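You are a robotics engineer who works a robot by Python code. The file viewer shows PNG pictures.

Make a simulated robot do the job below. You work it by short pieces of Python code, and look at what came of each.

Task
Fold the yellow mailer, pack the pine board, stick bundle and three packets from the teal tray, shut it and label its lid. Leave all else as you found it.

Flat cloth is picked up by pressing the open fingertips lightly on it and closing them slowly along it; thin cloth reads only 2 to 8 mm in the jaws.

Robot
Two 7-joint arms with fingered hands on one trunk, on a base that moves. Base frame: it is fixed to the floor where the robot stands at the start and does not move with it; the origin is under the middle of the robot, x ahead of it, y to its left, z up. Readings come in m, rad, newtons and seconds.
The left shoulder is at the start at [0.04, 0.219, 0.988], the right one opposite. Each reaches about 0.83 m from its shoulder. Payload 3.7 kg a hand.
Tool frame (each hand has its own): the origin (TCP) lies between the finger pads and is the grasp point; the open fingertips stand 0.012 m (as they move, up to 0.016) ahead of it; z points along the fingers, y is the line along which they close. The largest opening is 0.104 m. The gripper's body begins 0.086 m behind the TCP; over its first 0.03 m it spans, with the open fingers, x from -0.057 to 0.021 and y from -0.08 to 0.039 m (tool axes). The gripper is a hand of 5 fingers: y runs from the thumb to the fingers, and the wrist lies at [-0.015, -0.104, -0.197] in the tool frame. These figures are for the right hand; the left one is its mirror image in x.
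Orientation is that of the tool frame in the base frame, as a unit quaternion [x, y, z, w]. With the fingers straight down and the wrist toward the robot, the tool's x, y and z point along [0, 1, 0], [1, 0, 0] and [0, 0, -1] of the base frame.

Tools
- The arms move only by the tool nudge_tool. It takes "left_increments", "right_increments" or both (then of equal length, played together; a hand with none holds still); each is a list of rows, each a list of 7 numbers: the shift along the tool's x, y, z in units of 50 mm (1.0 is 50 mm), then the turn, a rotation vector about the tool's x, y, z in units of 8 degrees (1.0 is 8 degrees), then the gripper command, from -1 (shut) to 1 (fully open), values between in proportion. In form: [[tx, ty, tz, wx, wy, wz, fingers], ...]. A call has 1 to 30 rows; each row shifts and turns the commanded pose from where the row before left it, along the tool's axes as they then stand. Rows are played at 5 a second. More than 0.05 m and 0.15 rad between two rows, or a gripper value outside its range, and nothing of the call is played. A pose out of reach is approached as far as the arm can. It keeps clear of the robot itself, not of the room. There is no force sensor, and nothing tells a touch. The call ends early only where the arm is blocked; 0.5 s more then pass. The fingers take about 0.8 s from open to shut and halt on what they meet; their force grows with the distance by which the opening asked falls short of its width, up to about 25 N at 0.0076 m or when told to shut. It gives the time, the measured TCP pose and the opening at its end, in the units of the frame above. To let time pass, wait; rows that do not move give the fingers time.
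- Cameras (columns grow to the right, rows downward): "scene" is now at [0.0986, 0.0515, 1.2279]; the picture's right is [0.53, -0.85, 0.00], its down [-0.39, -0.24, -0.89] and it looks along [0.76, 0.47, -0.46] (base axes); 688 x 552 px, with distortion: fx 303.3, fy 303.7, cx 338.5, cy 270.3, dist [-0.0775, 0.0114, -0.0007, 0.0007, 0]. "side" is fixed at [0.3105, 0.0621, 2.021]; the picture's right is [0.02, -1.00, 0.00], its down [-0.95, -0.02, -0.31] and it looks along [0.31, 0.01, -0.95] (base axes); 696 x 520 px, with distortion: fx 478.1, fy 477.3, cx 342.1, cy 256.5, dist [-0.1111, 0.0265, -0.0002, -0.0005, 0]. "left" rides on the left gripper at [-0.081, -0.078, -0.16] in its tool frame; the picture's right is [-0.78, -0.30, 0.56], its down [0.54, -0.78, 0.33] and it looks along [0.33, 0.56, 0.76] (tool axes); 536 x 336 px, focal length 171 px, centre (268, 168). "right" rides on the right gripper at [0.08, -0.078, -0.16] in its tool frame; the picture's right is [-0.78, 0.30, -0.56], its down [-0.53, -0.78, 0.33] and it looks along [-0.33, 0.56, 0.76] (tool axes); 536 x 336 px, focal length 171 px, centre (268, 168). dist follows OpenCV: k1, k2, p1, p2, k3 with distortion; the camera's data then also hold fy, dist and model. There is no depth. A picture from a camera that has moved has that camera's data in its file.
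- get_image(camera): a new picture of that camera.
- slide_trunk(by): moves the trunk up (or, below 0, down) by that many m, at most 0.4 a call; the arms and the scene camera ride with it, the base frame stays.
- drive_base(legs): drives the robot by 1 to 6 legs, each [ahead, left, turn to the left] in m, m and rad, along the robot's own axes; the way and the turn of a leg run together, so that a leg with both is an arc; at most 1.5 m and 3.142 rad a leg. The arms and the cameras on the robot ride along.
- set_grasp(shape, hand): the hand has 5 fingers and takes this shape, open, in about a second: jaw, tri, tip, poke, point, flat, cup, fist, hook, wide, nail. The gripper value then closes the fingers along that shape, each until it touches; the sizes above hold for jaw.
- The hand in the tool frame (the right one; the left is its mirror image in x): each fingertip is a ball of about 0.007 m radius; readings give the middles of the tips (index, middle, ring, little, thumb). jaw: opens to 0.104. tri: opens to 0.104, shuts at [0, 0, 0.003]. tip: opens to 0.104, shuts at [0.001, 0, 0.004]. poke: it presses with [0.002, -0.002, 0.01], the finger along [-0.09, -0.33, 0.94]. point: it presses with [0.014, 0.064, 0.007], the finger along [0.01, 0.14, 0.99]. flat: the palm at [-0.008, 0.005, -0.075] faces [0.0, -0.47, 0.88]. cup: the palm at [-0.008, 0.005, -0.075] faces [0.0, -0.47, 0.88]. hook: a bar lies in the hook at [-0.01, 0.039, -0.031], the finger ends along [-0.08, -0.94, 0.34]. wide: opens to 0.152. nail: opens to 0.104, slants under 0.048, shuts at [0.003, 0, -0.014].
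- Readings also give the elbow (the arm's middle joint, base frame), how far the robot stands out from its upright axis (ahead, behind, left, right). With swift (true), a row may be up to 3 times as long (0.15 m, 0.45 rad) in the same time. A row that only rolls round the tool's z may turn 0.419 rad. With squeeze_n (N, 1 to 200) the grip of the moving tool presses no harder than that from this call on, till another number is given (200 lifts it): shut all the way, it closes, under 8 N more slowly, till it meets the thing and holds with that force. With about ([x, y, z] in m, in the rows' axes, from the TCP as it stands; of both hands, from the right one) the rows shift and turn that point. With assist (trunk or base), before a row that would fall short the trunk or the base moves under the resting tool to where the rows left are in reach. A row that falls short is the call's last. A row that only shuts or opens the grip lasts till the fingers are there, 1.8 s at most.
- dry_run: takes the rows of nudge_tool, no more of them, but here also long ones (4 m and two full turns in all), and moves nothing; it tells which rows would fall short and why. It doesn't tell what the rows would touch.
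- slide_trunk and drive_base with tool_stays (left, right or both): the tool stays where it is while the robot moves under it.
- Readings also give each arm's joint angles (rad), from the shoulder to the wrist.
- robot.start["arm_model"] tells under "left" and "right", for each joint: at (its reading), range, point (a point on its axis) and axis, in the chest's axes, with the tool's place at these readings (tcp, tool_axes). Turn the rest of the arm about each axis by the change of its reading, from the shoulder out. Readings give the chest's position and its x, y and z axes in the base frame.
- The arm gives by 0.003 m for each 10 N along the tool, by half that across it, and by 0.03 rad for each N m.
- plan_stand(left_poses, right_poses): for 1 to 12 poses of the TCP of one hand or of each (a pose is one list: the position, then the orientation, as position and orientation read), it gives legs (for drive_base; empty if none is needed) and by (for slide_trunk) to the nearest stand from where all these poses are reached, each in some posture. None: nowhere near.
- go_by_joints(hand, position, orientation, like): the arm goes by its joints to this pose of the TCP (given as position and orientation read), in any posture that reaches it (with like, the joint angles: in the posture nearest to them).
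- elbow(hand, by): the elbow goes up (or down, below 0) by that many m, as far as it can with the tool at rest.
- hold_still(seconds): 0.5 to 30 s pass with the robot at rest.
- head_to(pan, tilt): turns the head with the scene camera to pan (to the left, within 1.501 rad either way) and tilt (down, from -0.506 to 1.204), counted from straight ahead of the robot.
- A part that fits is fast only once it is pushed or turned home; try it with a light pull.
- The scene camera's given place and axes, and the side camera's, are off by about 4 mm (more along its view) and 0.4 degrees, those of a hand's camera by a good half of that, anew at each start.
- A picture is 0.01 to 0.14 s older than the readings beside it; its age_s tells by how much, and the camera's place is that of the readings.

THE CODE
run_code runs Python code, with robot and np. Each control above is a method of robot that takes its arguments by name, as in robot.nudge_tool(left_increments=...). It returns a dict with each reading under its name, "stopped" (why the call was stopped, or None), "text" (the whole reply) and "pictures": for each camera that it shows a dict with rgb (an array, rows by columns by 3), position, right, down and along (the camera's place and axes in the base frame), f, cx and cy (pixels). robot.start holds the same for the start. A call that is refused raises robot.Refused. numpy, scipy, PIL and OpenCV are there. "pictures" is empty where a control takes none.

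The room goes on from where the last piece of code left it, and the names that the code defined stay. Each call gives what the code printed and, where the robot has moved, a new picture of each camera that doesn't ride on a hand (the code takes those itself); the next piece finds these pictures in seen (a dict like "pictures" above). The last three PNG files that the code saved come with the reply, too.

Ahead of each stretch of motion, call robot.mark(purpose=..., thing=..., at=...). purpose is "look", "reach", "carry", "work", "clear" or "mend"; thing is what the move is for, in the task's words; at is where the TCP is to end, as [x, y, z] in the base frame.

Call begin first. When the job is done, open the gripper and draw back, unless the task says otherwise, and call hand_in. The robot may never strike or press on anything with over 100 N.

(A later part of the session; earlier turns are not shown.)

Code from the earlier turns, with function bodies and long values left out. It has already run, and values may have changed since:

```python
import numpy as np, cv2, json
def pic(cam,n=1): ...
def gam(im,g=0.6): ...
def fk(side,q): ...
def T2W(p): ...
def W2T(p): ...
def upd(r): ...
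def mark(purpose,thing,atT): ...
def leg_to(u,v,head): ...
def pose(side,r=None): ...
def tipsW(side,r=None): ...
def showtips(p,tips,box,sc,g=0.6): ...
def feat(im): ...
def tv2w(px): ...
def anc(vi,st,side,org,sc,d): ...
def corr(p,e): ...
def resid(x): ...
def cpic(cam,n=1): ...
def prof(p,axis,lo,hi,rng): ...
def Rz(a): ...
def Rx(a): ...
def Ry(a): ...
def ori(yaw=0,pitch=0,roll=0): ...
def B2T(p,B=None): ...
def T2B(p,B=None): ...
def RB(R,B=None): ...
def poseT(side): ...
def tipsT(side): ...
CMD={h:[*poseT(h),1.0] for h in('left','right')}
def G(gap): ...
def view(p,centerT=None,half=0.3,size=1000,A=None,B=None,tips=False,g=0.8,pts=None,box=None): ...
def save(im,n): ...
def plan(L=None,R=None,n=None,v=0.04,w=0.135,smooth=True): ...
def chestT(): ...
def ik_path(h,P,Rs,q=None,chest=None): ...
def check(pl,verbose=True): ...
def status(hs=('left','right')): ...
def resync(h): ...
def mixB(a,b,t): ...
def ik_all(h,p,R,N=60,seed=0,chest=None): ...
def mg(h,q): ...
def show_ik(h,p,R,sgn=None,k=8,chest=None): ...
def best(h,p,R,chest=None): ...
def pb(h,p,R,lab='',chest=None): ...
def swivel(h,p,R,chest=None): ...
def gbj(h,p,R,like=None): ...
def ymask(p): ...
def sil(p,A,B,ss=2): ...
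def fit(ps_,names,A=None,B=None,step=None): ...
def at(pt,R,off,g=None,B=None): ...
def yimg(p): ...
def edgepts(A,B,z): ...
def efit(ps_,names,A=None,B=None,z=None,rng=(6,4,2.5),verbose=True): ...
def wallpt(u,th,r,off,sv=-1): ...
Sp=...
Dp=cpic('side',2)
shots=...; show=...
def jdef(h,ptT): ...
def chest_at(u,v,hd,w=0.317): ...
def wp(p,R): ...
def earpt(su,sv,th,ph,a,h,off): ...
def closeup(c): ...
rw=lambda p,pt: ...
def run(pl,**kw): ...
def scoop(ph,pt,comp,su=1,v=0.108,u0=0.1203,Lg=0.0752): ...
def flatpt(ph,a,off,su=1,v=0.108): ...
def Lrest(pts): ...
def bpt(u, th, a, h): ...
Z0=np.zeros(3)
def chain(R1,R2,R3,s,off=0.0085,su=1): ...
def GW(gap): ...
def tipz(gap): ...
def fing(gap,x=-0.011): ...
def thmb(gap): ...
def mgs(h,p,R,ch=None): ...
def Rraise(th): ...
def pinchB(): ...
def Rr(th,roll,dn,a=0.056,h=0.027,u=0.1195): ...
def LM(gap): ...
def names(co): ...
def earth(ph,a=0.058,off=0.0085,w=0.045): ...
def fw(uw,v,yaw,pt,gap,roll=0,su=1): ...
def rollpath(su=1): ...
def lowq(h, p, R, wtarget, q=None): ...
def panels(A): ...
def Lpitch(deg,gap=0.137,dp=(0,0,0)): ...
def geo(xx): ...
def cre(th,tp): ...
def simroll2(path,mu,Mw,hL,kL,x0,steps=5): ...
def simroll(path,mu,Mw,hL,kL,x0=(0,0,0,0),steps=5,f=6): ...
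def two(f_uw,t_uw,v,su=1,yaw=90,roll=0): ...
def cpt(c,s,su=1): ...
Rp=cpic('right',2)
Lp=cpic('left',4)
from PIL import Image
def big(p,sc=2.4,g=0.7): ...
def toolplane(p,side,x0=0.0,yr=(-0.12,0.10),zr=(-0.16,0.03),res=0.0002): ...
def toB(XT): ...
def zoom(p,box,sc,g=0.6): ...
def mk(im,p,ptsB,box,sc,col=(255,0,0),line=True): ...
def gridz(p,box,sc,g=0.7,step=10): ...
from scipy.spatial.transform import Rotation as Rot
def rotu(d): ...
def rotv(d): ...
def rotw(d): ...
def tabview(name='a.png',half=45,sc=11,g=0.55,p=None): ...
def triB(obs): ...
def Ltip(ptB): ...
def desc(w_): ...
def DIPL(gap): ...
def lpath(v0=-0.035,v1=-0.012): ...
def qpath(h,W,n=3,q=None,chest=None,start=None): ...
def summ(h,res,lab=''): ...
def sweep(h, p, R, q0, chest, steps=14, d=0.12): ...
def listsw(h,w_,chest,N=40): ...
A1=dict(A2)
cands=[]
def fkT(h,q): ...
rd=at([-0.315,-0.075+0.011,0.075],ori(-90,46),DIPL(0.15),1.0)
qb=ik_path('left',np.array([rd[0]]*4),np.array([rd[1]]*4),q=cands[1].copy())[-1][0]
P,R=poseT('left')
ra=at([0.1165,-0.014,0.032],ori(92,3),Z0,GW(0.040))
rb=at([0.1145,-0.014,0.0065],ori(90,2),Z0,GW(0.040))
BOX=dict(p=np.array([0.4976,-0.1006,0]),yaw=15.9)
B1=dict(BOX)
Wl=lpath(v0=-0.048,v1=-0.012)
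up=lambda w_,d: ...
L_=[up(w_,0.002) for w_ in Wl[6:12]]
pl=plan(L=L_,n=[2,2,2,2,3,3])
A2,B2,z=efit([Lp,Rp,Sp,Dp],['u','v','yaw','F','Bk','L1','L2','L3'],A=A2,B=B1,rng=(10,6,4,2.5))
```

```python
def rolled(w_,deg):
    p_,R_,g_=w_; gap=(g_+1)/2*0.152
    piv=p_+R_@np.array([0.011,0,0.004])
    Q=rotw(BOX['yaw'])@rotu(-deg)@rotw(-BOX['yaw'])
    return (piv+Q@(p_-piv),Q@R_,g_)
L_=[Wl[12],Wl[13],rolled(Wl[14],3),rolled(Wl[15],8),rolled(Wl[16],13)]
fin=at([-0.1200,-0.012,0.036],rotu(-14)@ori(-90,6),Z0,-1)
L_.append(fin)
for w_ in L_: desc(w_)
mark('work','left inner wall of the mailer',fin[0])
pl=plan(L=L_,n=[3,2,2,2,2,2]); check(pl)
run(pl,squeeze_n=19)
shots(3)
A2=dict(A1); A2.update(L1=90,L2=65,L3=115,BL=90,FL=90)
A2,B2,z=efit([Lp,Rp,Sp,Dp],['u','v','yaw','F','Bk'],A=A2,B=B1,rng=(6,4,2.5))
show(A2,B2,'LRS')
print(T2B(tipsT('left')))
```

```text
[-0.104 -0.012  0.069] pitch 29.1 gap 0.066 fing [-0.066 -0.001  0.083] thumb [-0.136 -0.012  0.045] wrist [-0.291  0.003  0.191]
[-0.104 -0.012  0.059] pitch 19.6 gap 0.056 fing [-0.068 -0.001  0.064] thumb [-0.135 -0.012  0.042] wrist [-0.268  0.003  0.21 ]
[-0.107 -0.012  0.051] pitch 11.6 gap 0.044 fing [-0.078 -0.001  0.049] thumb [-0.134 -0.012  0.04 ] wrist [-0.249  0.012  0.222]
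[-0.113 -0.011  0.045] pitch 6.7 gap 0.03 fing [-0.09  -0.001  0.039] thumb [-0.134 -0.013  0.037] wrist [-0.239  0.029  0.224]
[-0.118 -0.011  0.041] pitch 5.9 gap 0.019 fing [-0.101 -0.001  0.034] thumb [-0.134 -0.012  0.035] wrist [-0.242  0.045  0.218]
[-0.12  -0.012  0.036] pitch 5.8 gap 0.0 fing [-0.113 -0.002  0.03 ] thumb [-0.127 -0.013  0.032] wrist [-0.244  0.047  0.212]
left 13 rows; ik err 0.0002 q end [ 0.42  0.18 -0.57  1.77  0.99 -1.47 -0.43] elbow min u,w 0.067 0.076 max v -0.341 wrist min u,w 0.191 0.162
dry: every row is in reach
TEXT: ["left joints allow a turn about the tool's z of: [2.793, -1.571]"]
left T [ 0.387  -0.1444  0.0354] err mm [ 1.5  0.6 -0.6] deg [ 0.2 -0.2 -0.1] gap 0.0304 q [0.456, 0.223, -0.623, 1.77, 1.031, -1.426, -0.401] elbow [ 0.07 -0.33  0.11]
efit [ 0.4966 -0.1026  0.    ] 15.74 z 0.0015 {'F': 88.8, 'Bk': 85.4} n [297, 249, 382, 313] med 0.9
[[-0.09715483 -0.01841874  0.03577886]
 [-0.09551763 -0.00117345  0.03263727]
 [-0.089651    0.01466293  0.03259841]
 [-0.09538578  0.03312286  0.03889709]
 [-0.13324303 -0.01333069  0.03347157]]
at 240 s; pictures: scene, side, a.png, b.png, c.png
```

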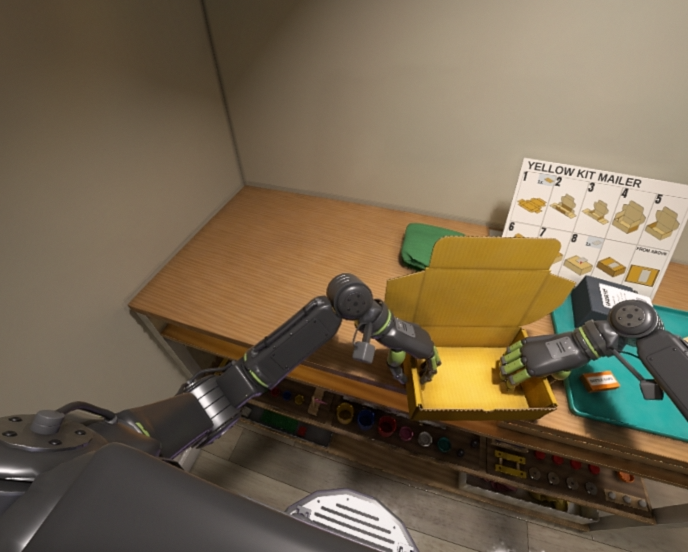

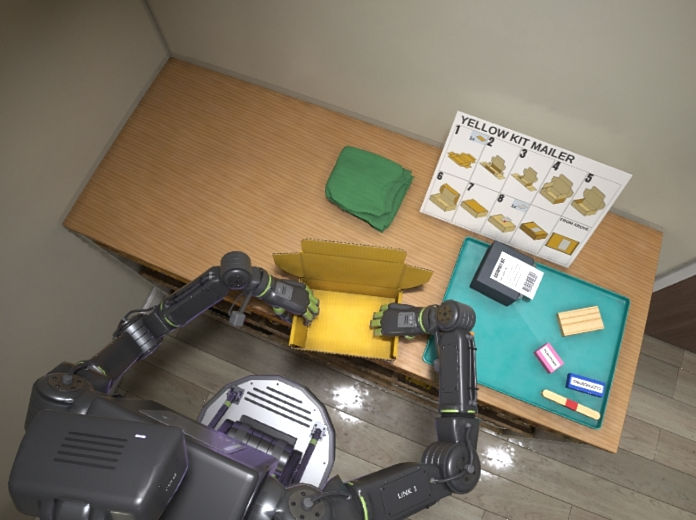

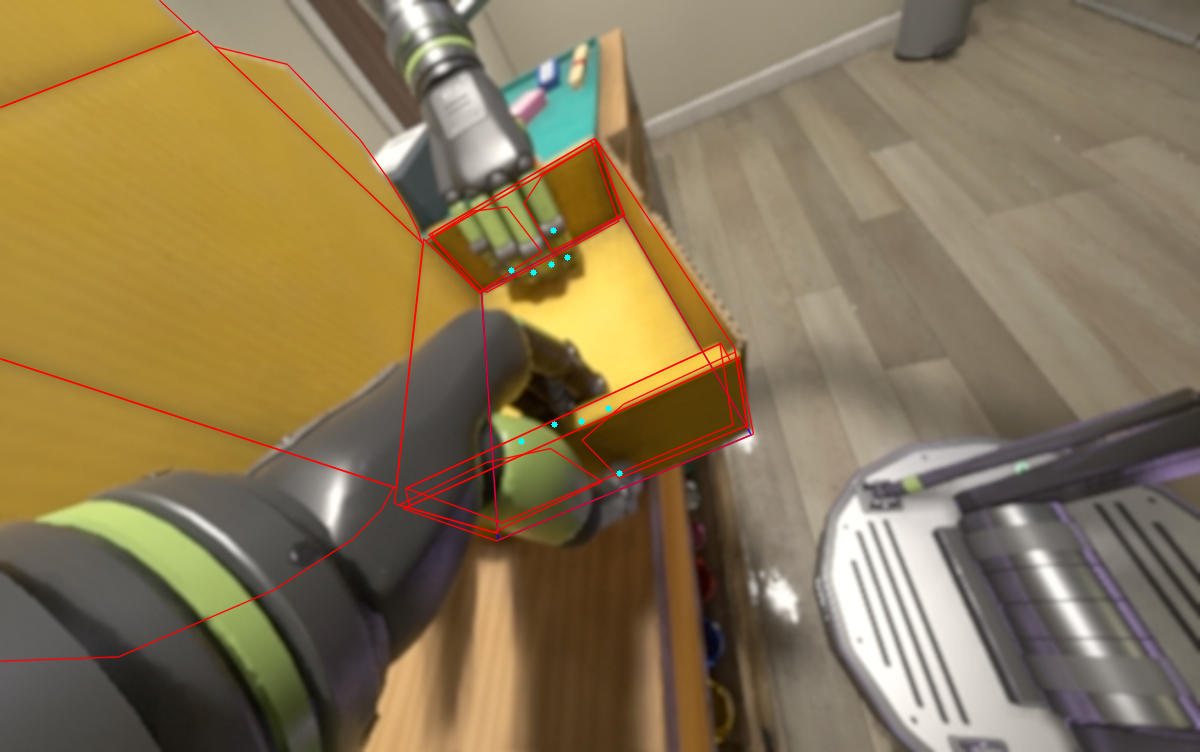

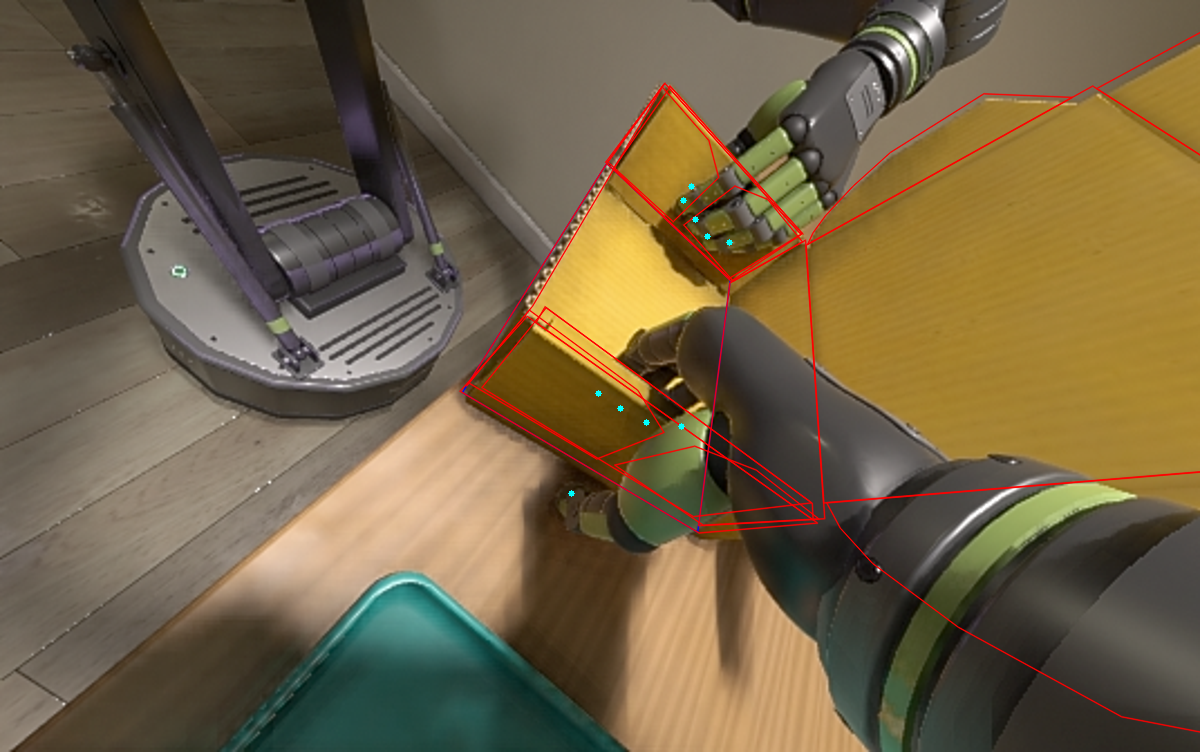

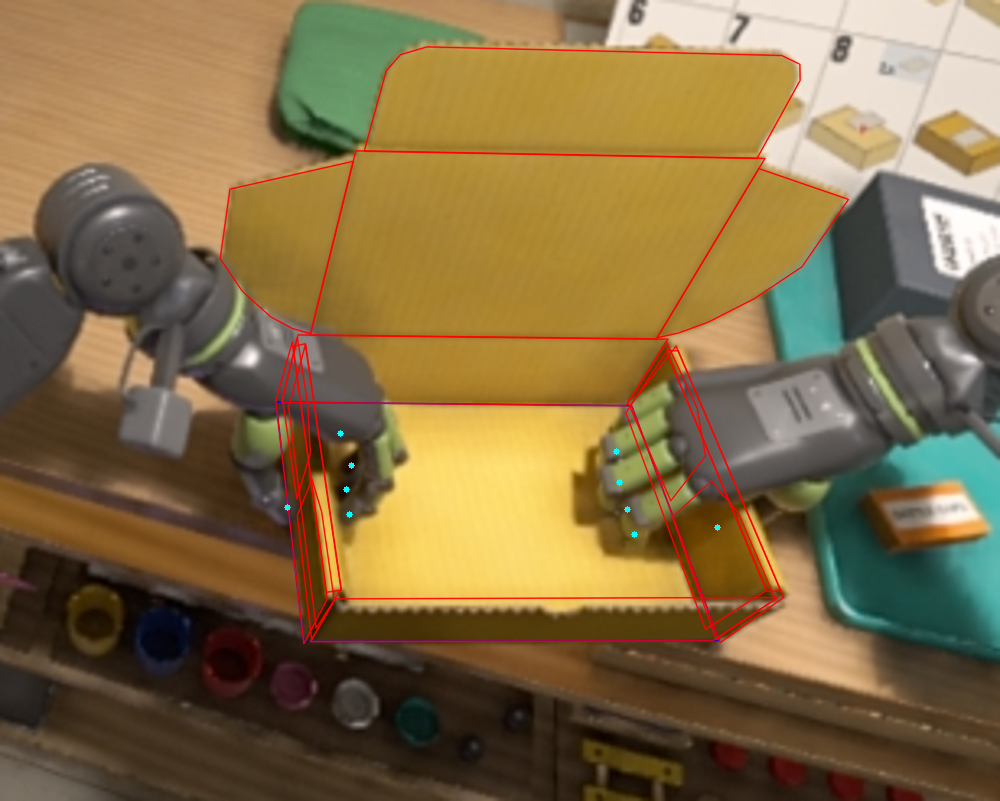

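```python
Rq=cpic('right',5); Lq=cpic('left',5)
Image.fromarray(gridz(Rq,(255,25,385,145),8,g=0.6,step=10)).save('a.png')
Image.fromarray(gridz(Lq,(250,125,350,225),10,g=0.6,step=10)).save('b.png')
save(view(Sp,B2T(np.array([-0.11,-0.03,0.05])),0.09,900,g=0.6),'c.png')
r_=robot.get_image(camera='left'); print(r_.get('left_finger_gap'), r_.get('left_fingertips'))
```

```text
None None
at 240 s; pictures: a.png, b.png, c.png
```

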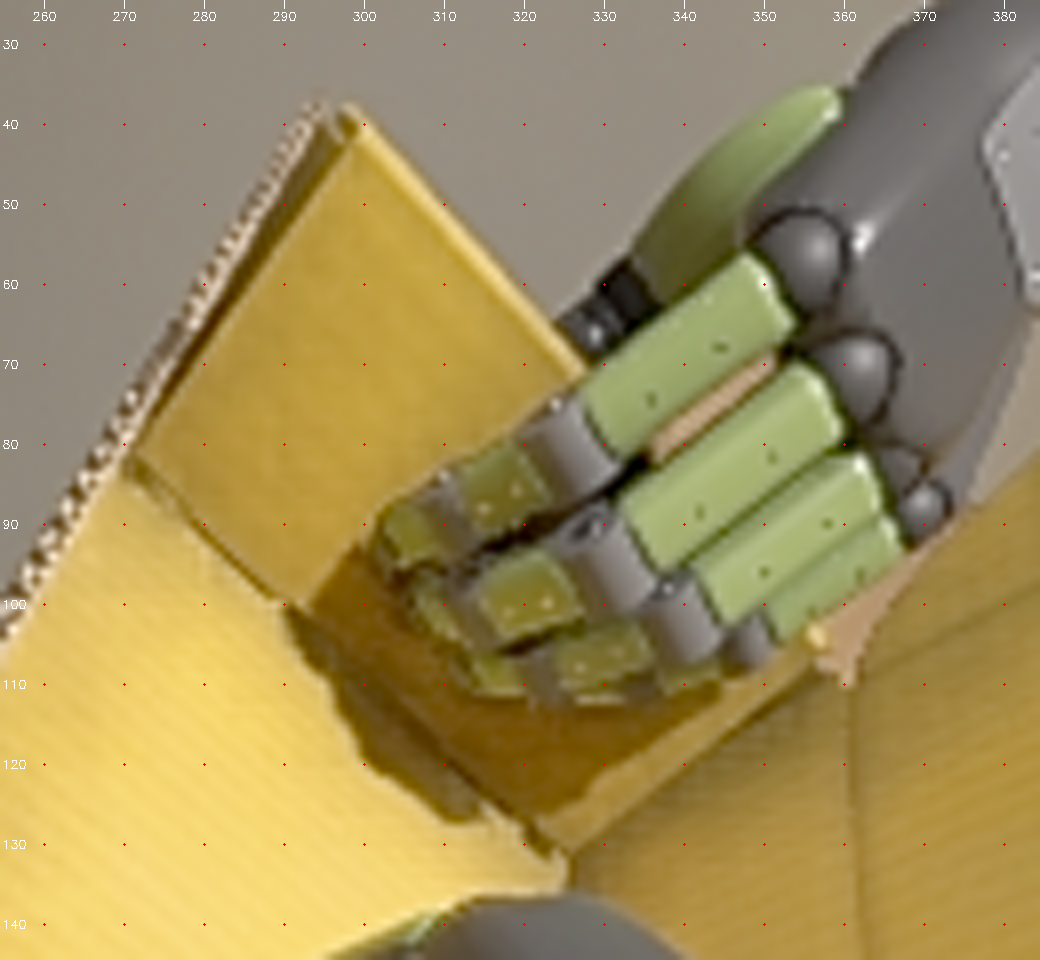

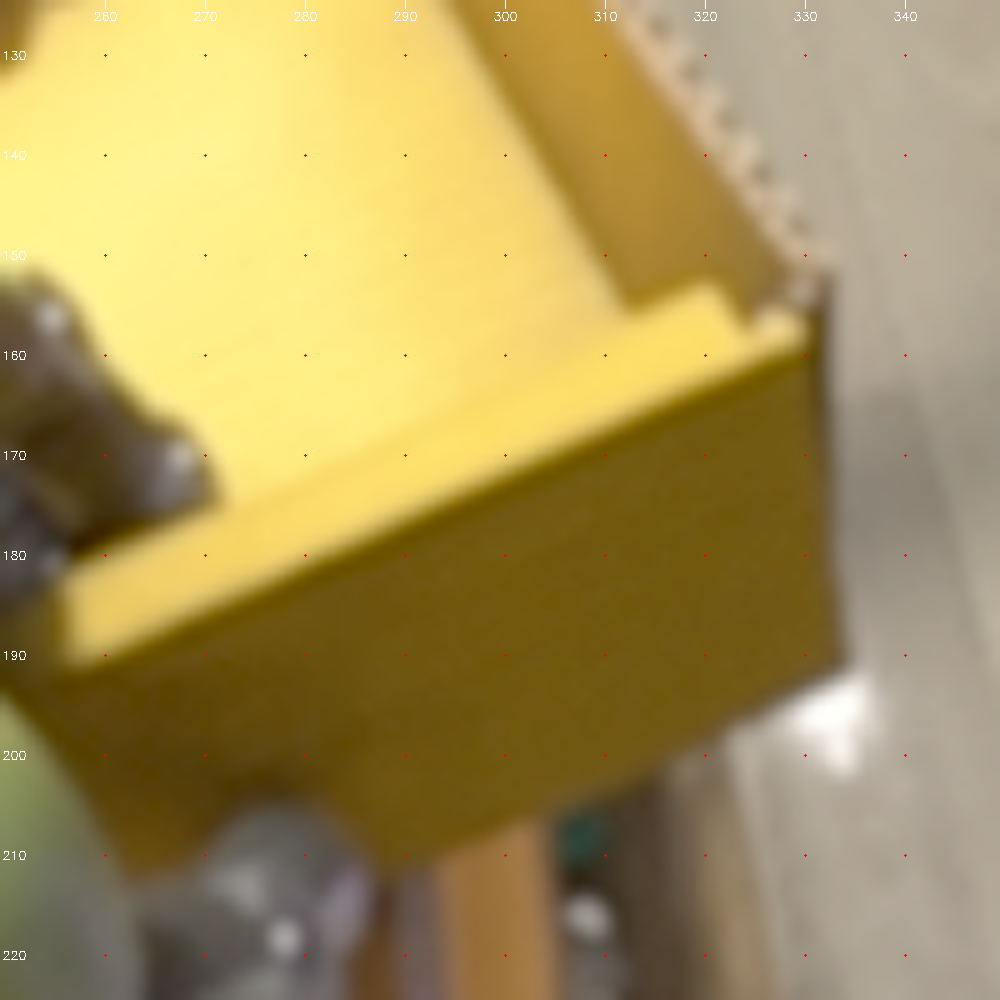

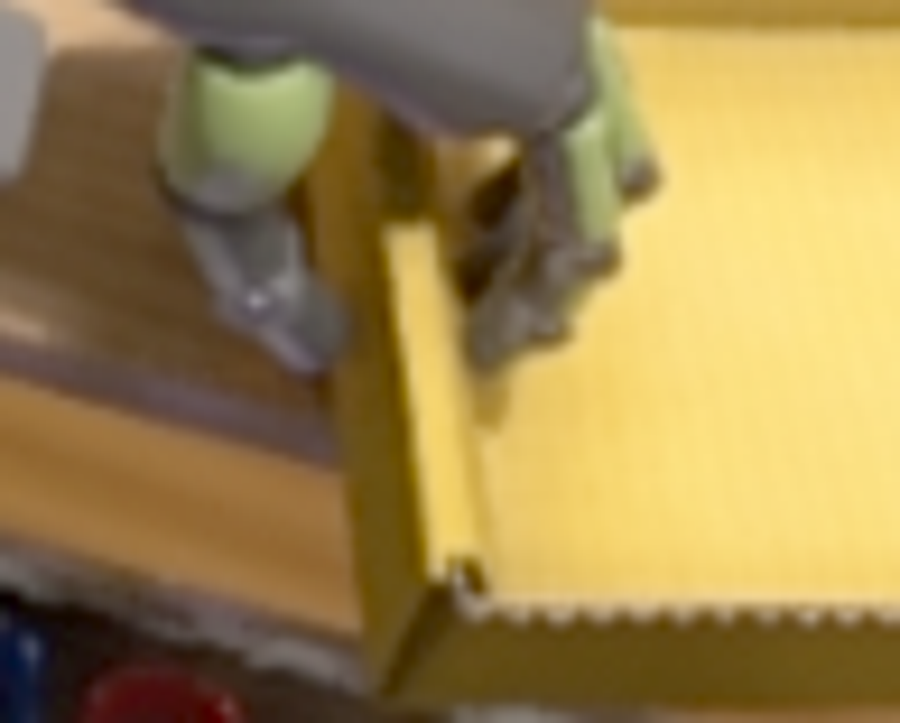

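```python
BOX=dict(p=np.array([0.4972,-0.1015,0]),yaw=15.8); B1=dict(BOX)
c=CMD['left']; th=tipsT('left')[4]
Q=rotw(BOX['yaw'])@rotv(-7)@rotw(-BOX['yaw'])
tg=(th+Q@(c[0]-th)+np.array([0,0,0.001]),Q@c[1],-1); desc((c[0],c[1],GW(0.03))); desc((tg[0],tg[1],GW(0.03)))
pl=plan(L=[tg,tg],n=[2,2]); run(pl,squeeze_n=200)
shots(4)
print(T2B(tipsT('left')))
Image.fromarray(gridz(Rp,(255,25,385,145),8,g=0.6,step=10)).save('a.png')
Image.fromarray(gridz(Lp,(250,125,350,225),10,g=0.6,step=10)).save('b.png')
```

```text
[-0.119 -0.011  0.036] pitch 5.8 gap 0.03 fing [-0.097 -0.002  0.028] thumb [-0.141 -0.013  0.028] wrist [-0.243  0.048  0.212]
[-0.12  -0.011  0.039] pitch 12.8 gap 0.03 fing [-0.096 -0.002  0.034] thumb [-0.14  -0.013  0.028] wrist [-0.264  0.048  0.198]
TEXT: ["left joints allow a turn about the tool's z of: [2.793, -1.571]"]
left T [ 0.3856 -0.1449  0.0368] err mm [ 0.5  0.2 -1.8] deg [-0.1  0.1 -0.2] gap 0.0197 q [0.393, 0.246, -0.567, 1.784, 1.107, -1.346, -0.499] elbow [ 0.07 -0.35  0.1 ]
[[-0.10214002 -0.01740176  0.03797264]
 [-0.09996908 -0.00123229  0.03528648]
 [-0.09869683  0.0154184   0.03607751]
 [-0.10146913  0.03256185  0.04247022]
 [-0.12862496 -0.01290391  0.03353901]]
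at 242 s; pictures: scene, side, a.png, b.png
```

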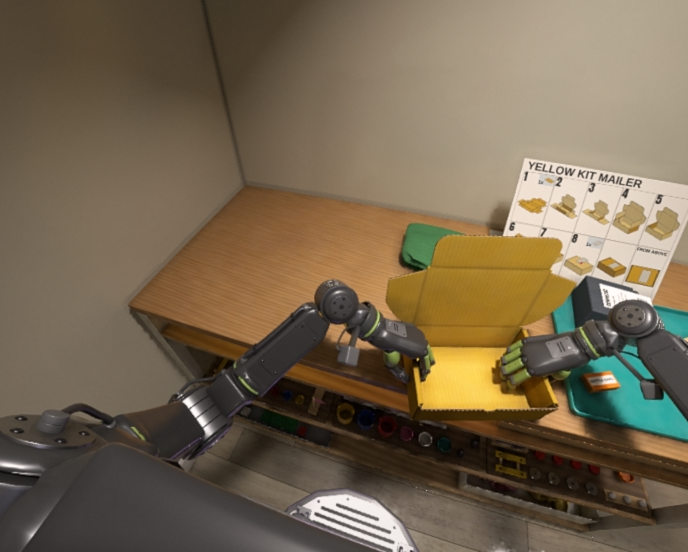

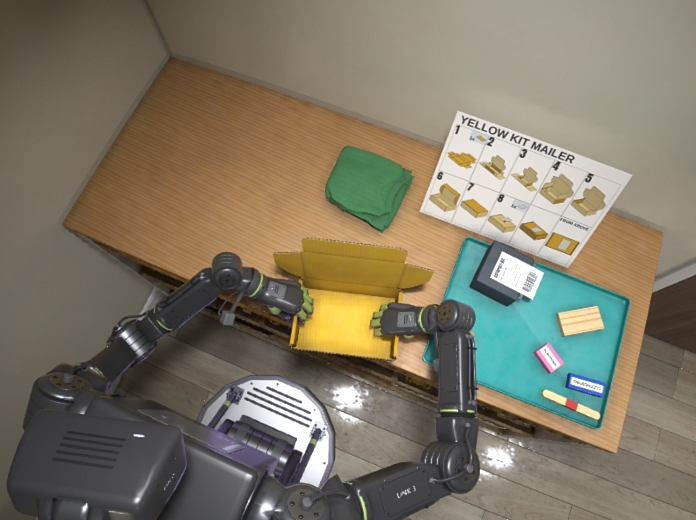

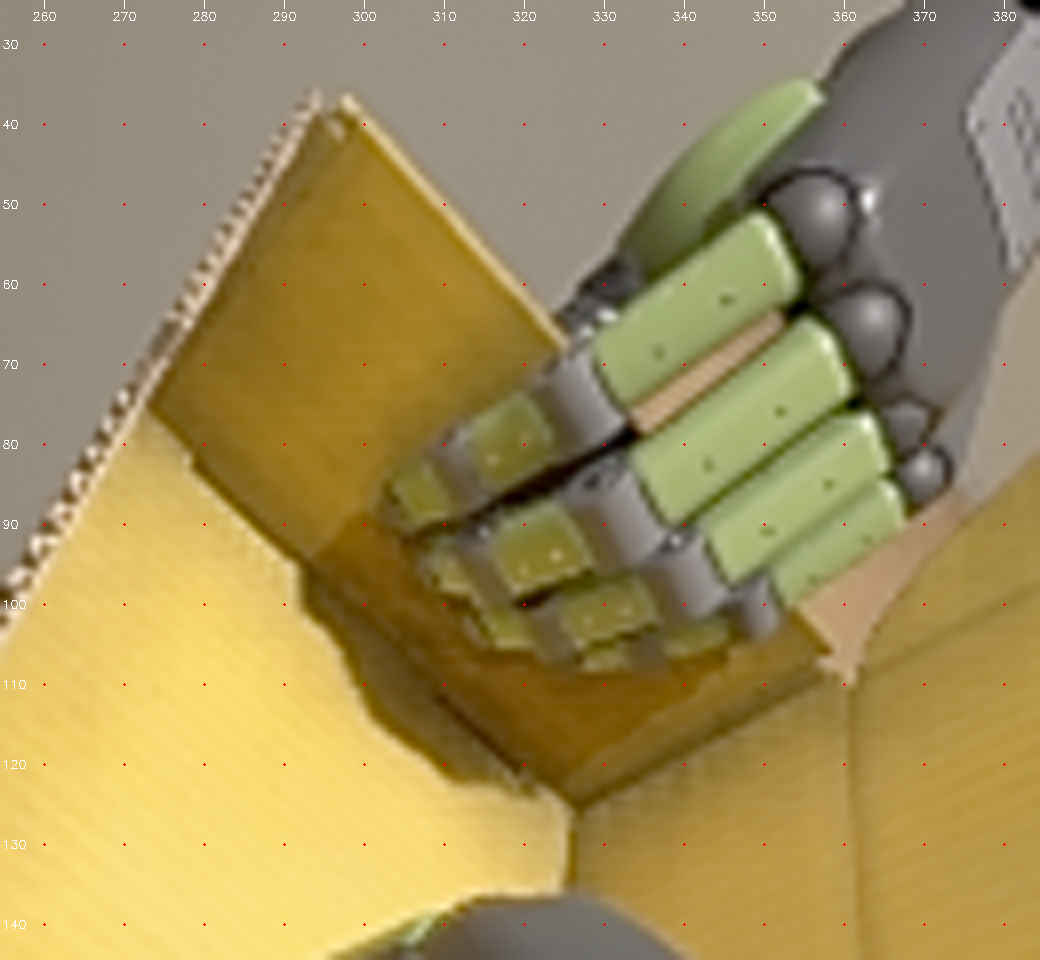

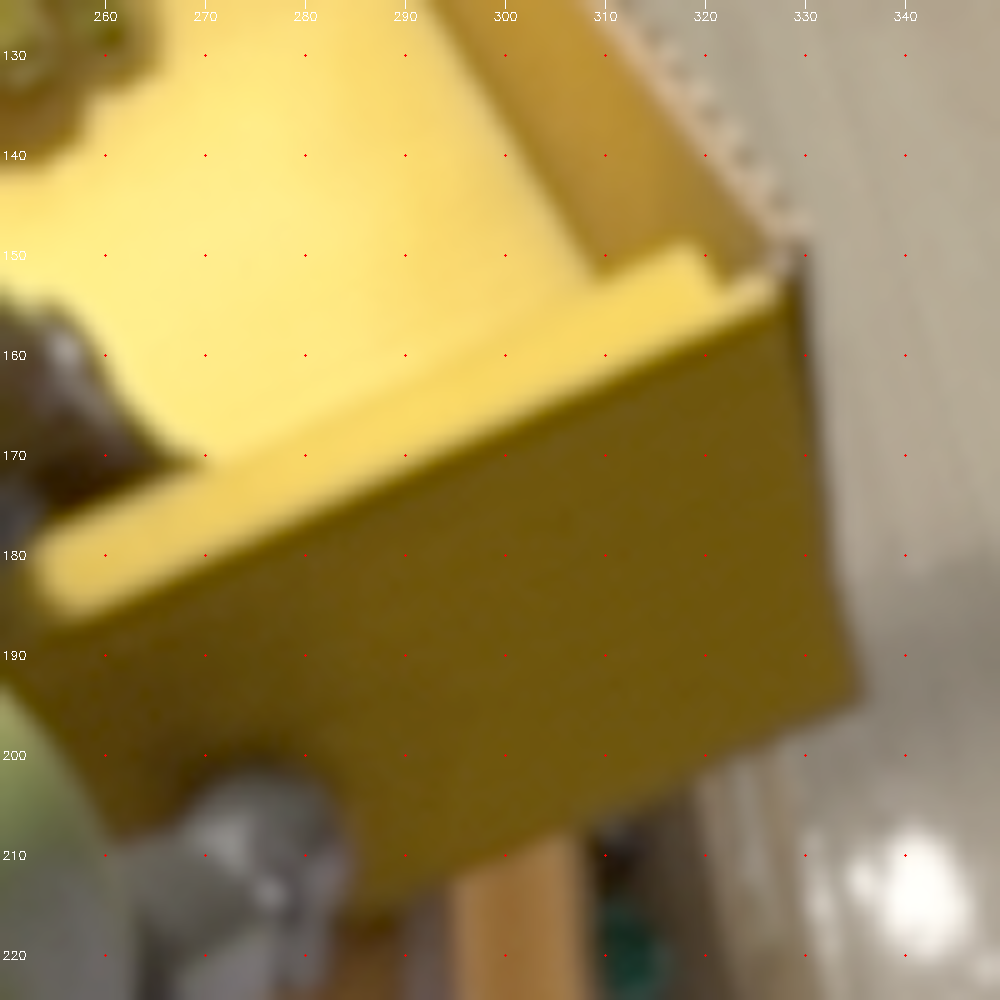

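```python
A2=dict(A1); A2.update(L1=90,L2=75,L3=95,BL=90,FL=90,tr=0.3)
A2,B2,z=efit([Lp,Rp,Sp,Dp],['u','v','yaw','F','Bk','L1','tr'],A=A2,B=B1,rng=(4,3,2.5))
Bs=dict(BOX); BOX=dict(B2)
box=(255,25,385,145); im=zoom(Rp,box,8,0.6)
for u_,col in ((-0.1155,(255,0,0)),(-0.105,(0,0,255)),(-0.095,(0,255,0))):
    mk(im,Rp,[(u_,v,0.003) for v in (-0.075,-0.058,-0.025,0.025,0.058,0.075)],box,8,col)
Image.fromarray(im).save('a.png'); print(T2B(tipsT('left')))
save(view(Sp,B2T(np.array([-0.11,-0.03,0.05])),0.09,900,g=0.6),'b.png')
save(view(Dp,B2T(np.array([-0.11,-0.03,0.05])),0.09,900,g=0.6),'c.png')
BOX=Bs
```

```text
efit [ 0.4983 -0.1011  0.    ] 15.65 z 0.0015 {'F': 88.4, 'Bk': 85.0, 'L1': 88.1, 'tr': -0.1} n [284, 311, 341, 365] med 0.74
[[-0.10324003 -0.01772468  0.03797264]
 [-0.10111283 -0.00154941  0.03528648]
 [-0.09988563  0.01510467  0.03607751]
 [-0.1027043   0.03224055  0.04247022]
 [-0.12973704 -0.01329849  0.03353901]]
at 242 s; pictures: a.png, b.png, c.png
```

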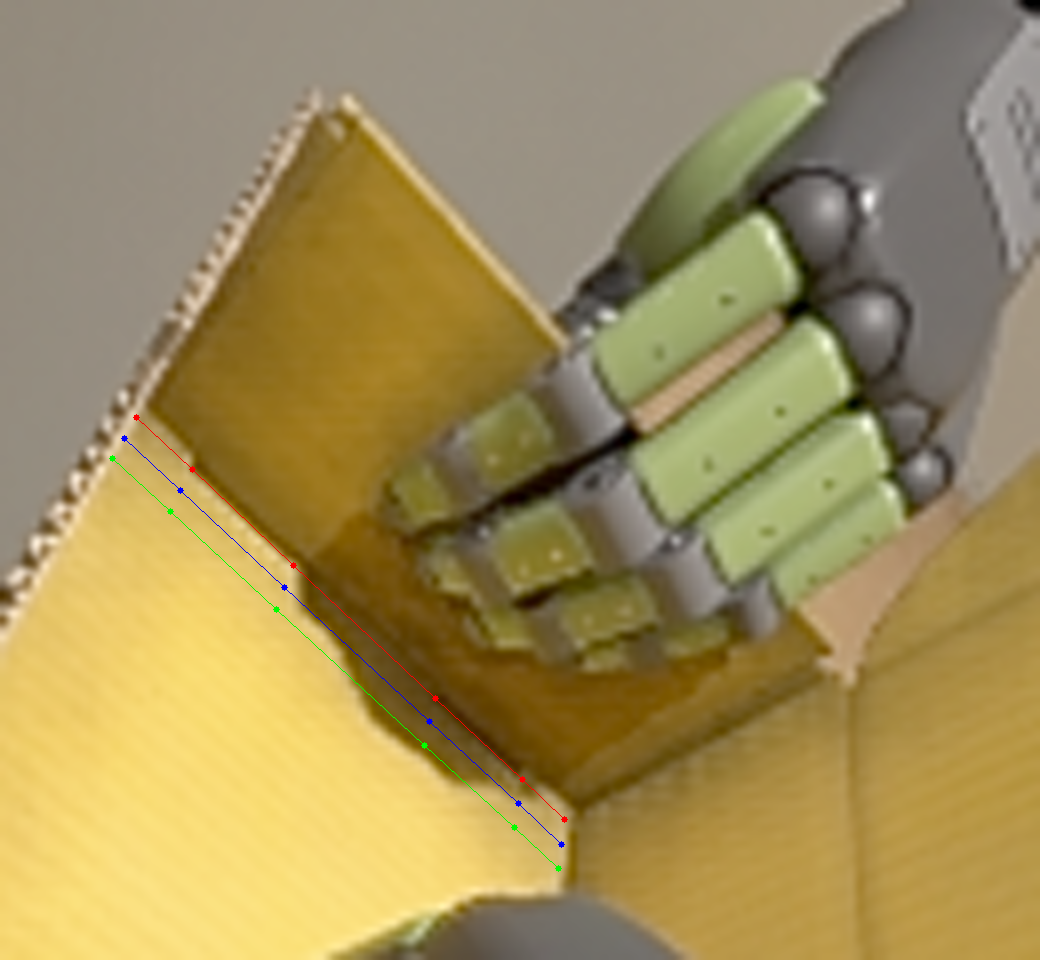

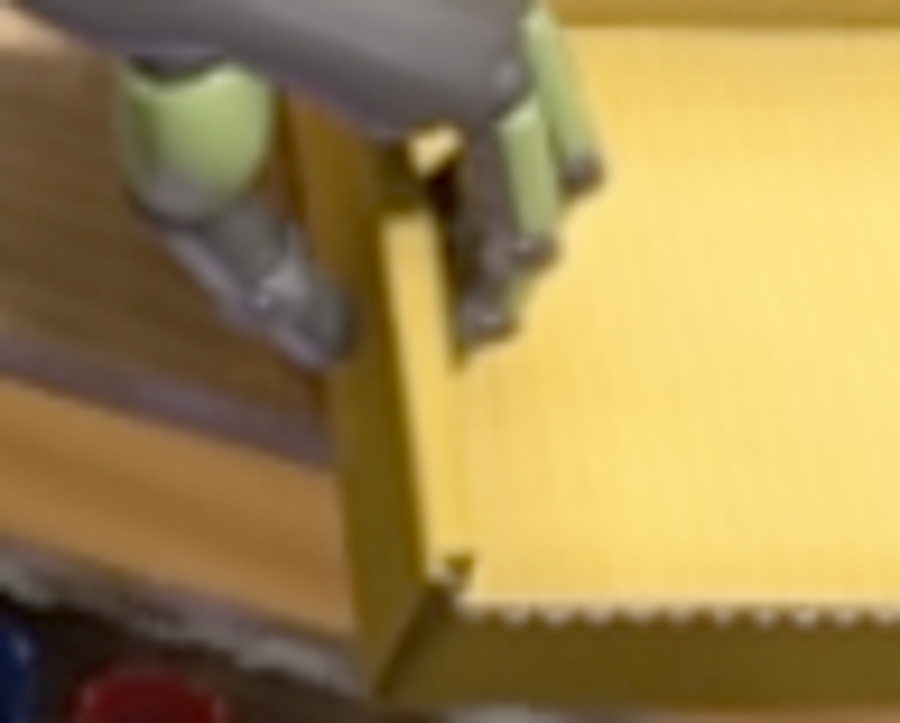

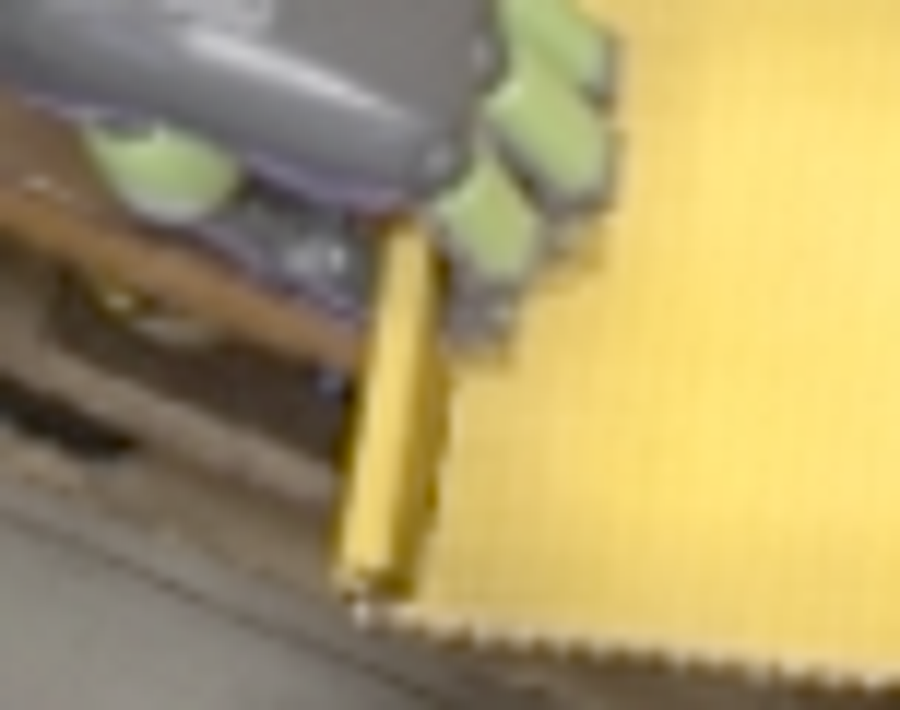

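```python
c=CMD['left']; th=tipsT('left')[4]
Q=rotw(BOX['yaw'])@rotv(-5)@rotw(-BOX['yaw'])
out=B2T(np.array([-0.002,0,0.]))-B2T(np.zeros(3))
tg=(th+Q@(c[0]-th)+np.array([0,0,0.001])+out,Q@c[1],-1)
pl=plan(L=[tg,tg],n=[2,2]); run(pl)
shots(4)
print(T2B(tipsT('left')))
Image.fromarray(gridz(Rp,(255,25,385,145),8,g=0.6,step=10)).save('a.png')
Image.fromarray(gridz(Lp,(250,125,350,225),10,g=0.6,step=10)).save('b.png')
save(view(Dp,B2T(np.array([-0.11,-0.03,0.05])),0.09,900,g=0.6),'c.png')
print(T2B(W2T(np.array(Dp['position']))))
```

```text
TEXT: ["left joints allow a turn about the tool's z of: [2.793, -1.571]"]
left T [ 0.3824 -0.1453  0.038 ] err mm [-0.3  0.5 -2.3] deg [-0.1  0.3 -0.4] gap 0.0111 q [0.351, 0.262, -0.529, 1.782, 1.178, -1.297, -0.583] elbow [ 0.06 -0.36  0.1 ]
[[-0.11007098 -0.01688545  0.03986191]
 [-0.10903964 -0.00068003  0.03680075]
 [-0.10883236  0.01693026  0.03592071]
 [-0.10955099  0.0329712   0.04273481]
 [-0.12914815 -0.01265819  0.03554312]]
[ 0.0171122  -0.21658875  1.1859183 ]
at 243 s; pictures: scene, side, a.png, b.png, c.png
```

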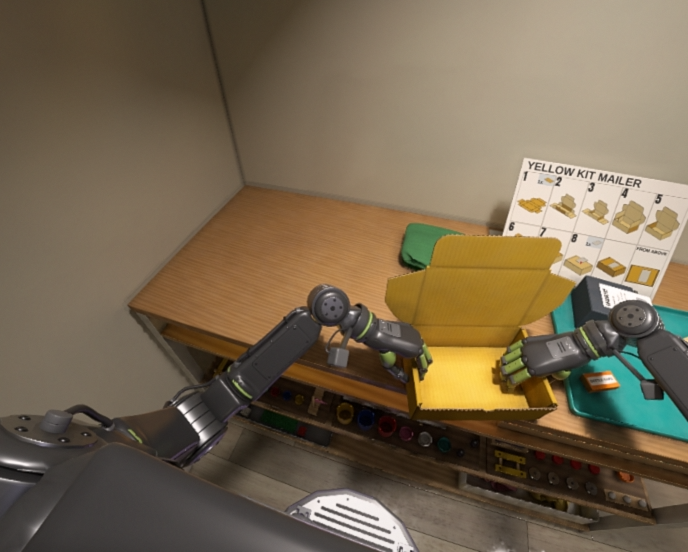

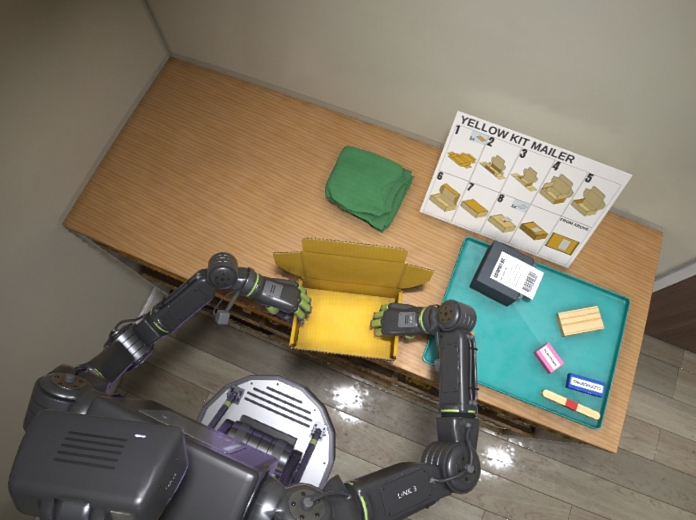

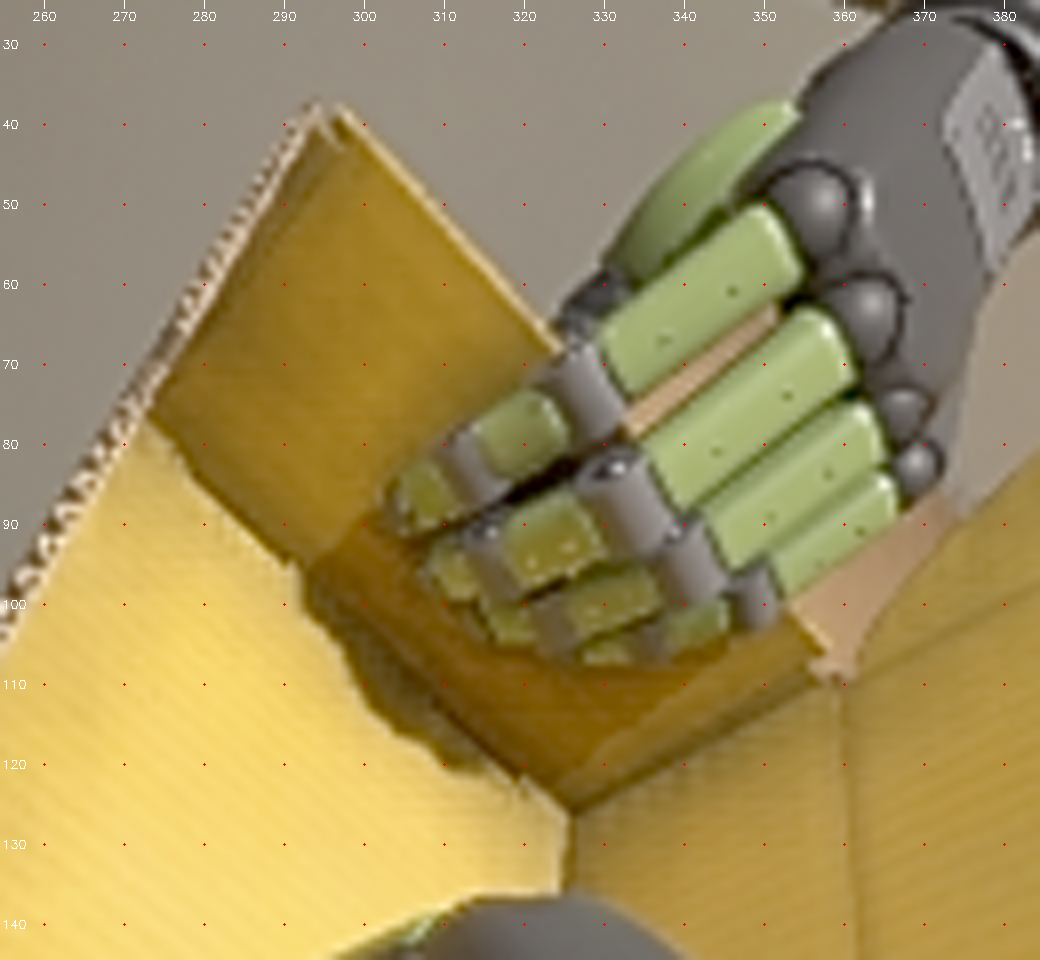

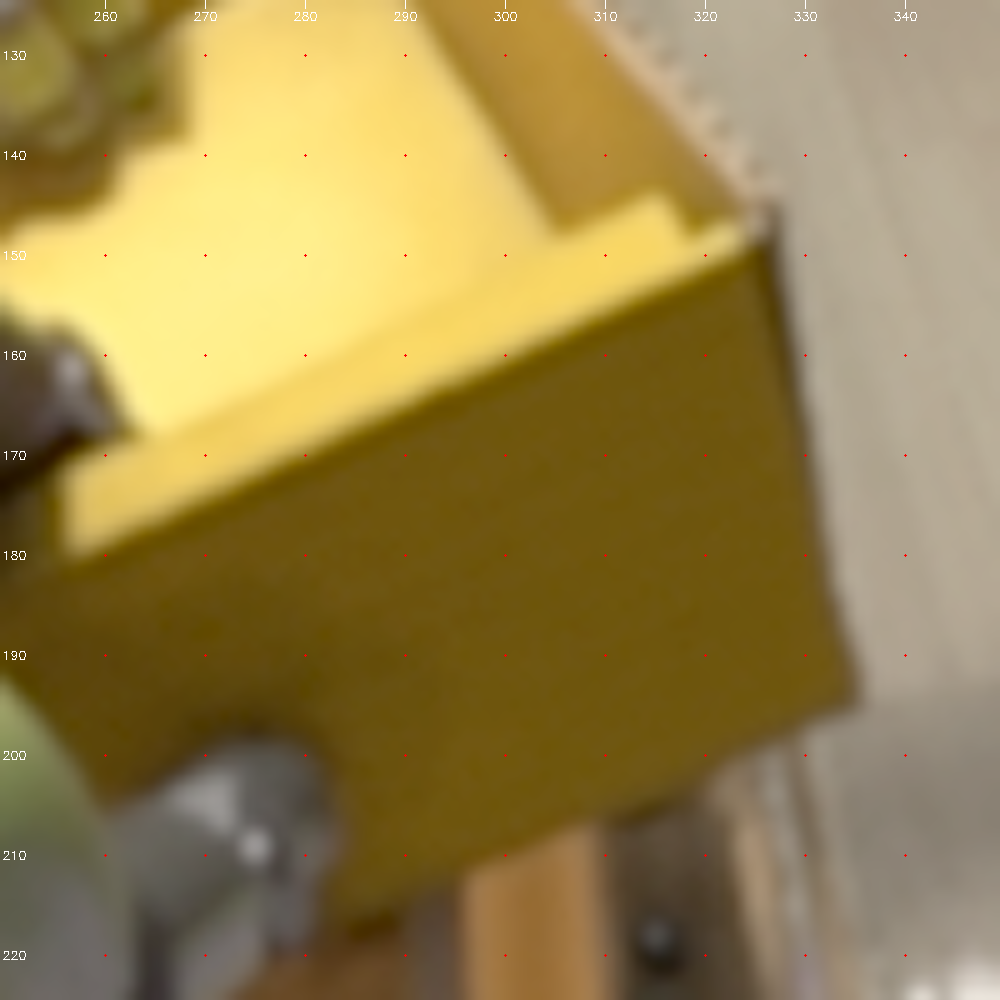

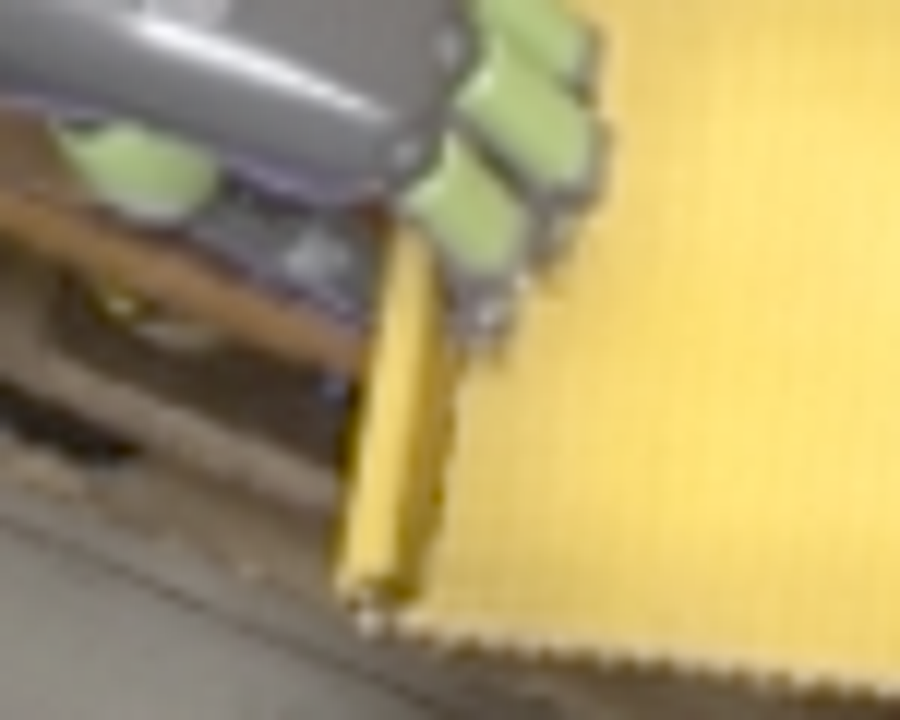

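```python
BN2=dict(p=np.array([0.497,-0.040,0]),yaw=2.0)
def rigid(c,Ba,Bb,dz=0.0):
    Q=rotw(Bb['yaw']-Ba['yaw']); return (Bb['p']+Q@(np.array(c[0])-Ba['p'])+np.array([0,0,dz]),Q@c[1],c[2])
c=CMD['left']; c=(c[0],c[1],-1)
lt=rigid(c,BOX,BN2,-0.0015); lm=rigid(c,BOX,dict(p=(BOX['p']+BN2['p'])/2,yaw=(BOX['yaw']+BN2['yaw'])/2),-0.001)
d=CMD['right']
ra=at([0.1145,-0.014,0.060],ori(90,2),Z0,GW(0.044))
rb=at([0.108,-0.018,0.100],ori(84,3),Z0,GW(0.044))
rc=at([0.04,-0.045,0.125],ori(45,5),Z0,GW(0.044),B=BN2)
mark('carry','yellow mailer',lt[0])
pl=plan(L=[c,c,lm,lt],R=[ra,rb,((rb[0]+rc[0])/2+[0,0,0.008],Rot.from_matrix([rb[1],rc[1]]).mean().as_matrix(),rb[2]),rc],n=[2,2,4,4]); check(pl)
run(pl)
upd(robot.set_grasp(shape='poke',hand='right')); CMD['right'][2]=1.0
shots(3)
A2=dict(A1); A2.update(L1=90,L2=70,L3=110,BL=90,FL=90); A2.pop('tr',None)
A2,B2,z=efit([Lp,Rp,Sp,Dp],['u','v','yaw','F','Bk'],A=A2,B=BN2,rng=(12,8,4,2.5))
show(A2,B2,'LRS')
```

```text
left 12 rows; ik err 0.0001 q end [ 0.7   0.15 -0.54  1.19  1.4  -1.46 -1.  ] elbow min u,w 0.063 0.097 max v -0.271 wrist min u,w 0.212 0.185
right 12 rows; ik err 0.0002 q end [ 0.73  1.04 -0.79  2.09  1.21 -1.04  0.04] elbow min u,w 0.798 0.225 max v -0.317 wrist min u,w 0.638 0.2
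dry: every row is in reach
TEXT: ["left joints allow a turn about the tool's z of: [0.873, -3.665]", "right joints allow a turn about the tool's z of: [1.396, -3.316]"]
left T [ 0.3762 -0.0559  0.0379] err mm [ 1.  -0.2 -0.9] deg [-0.3  0.2  0.1] gap 0.0098 q [0.712, 0.171, -0.59, 1.201, 1.435, -1.428, -0.976] elbow [ 0.09 -0.27  0.15]
right T [ 0.5402 -0.0818  0.1194] err mm [ 1.6  1.8 -5.6] deg [-0.1 -0.3 -0.5] gap 0.0434 q [0.7, 1.045, -0.773, 2.094, 1.192, -1.035, 0.04] elbow [ 0.84 -0.36  0.26]
efit [ 0.4982 -0.0329  0.    ] 5.61 z 0.0015 {'F': 87.7, 'Bk': 83.9} n [351, 465, 360, 333] med 0.92
at 248 s; pictures: scene, side, a.png, b.png, c.png
```

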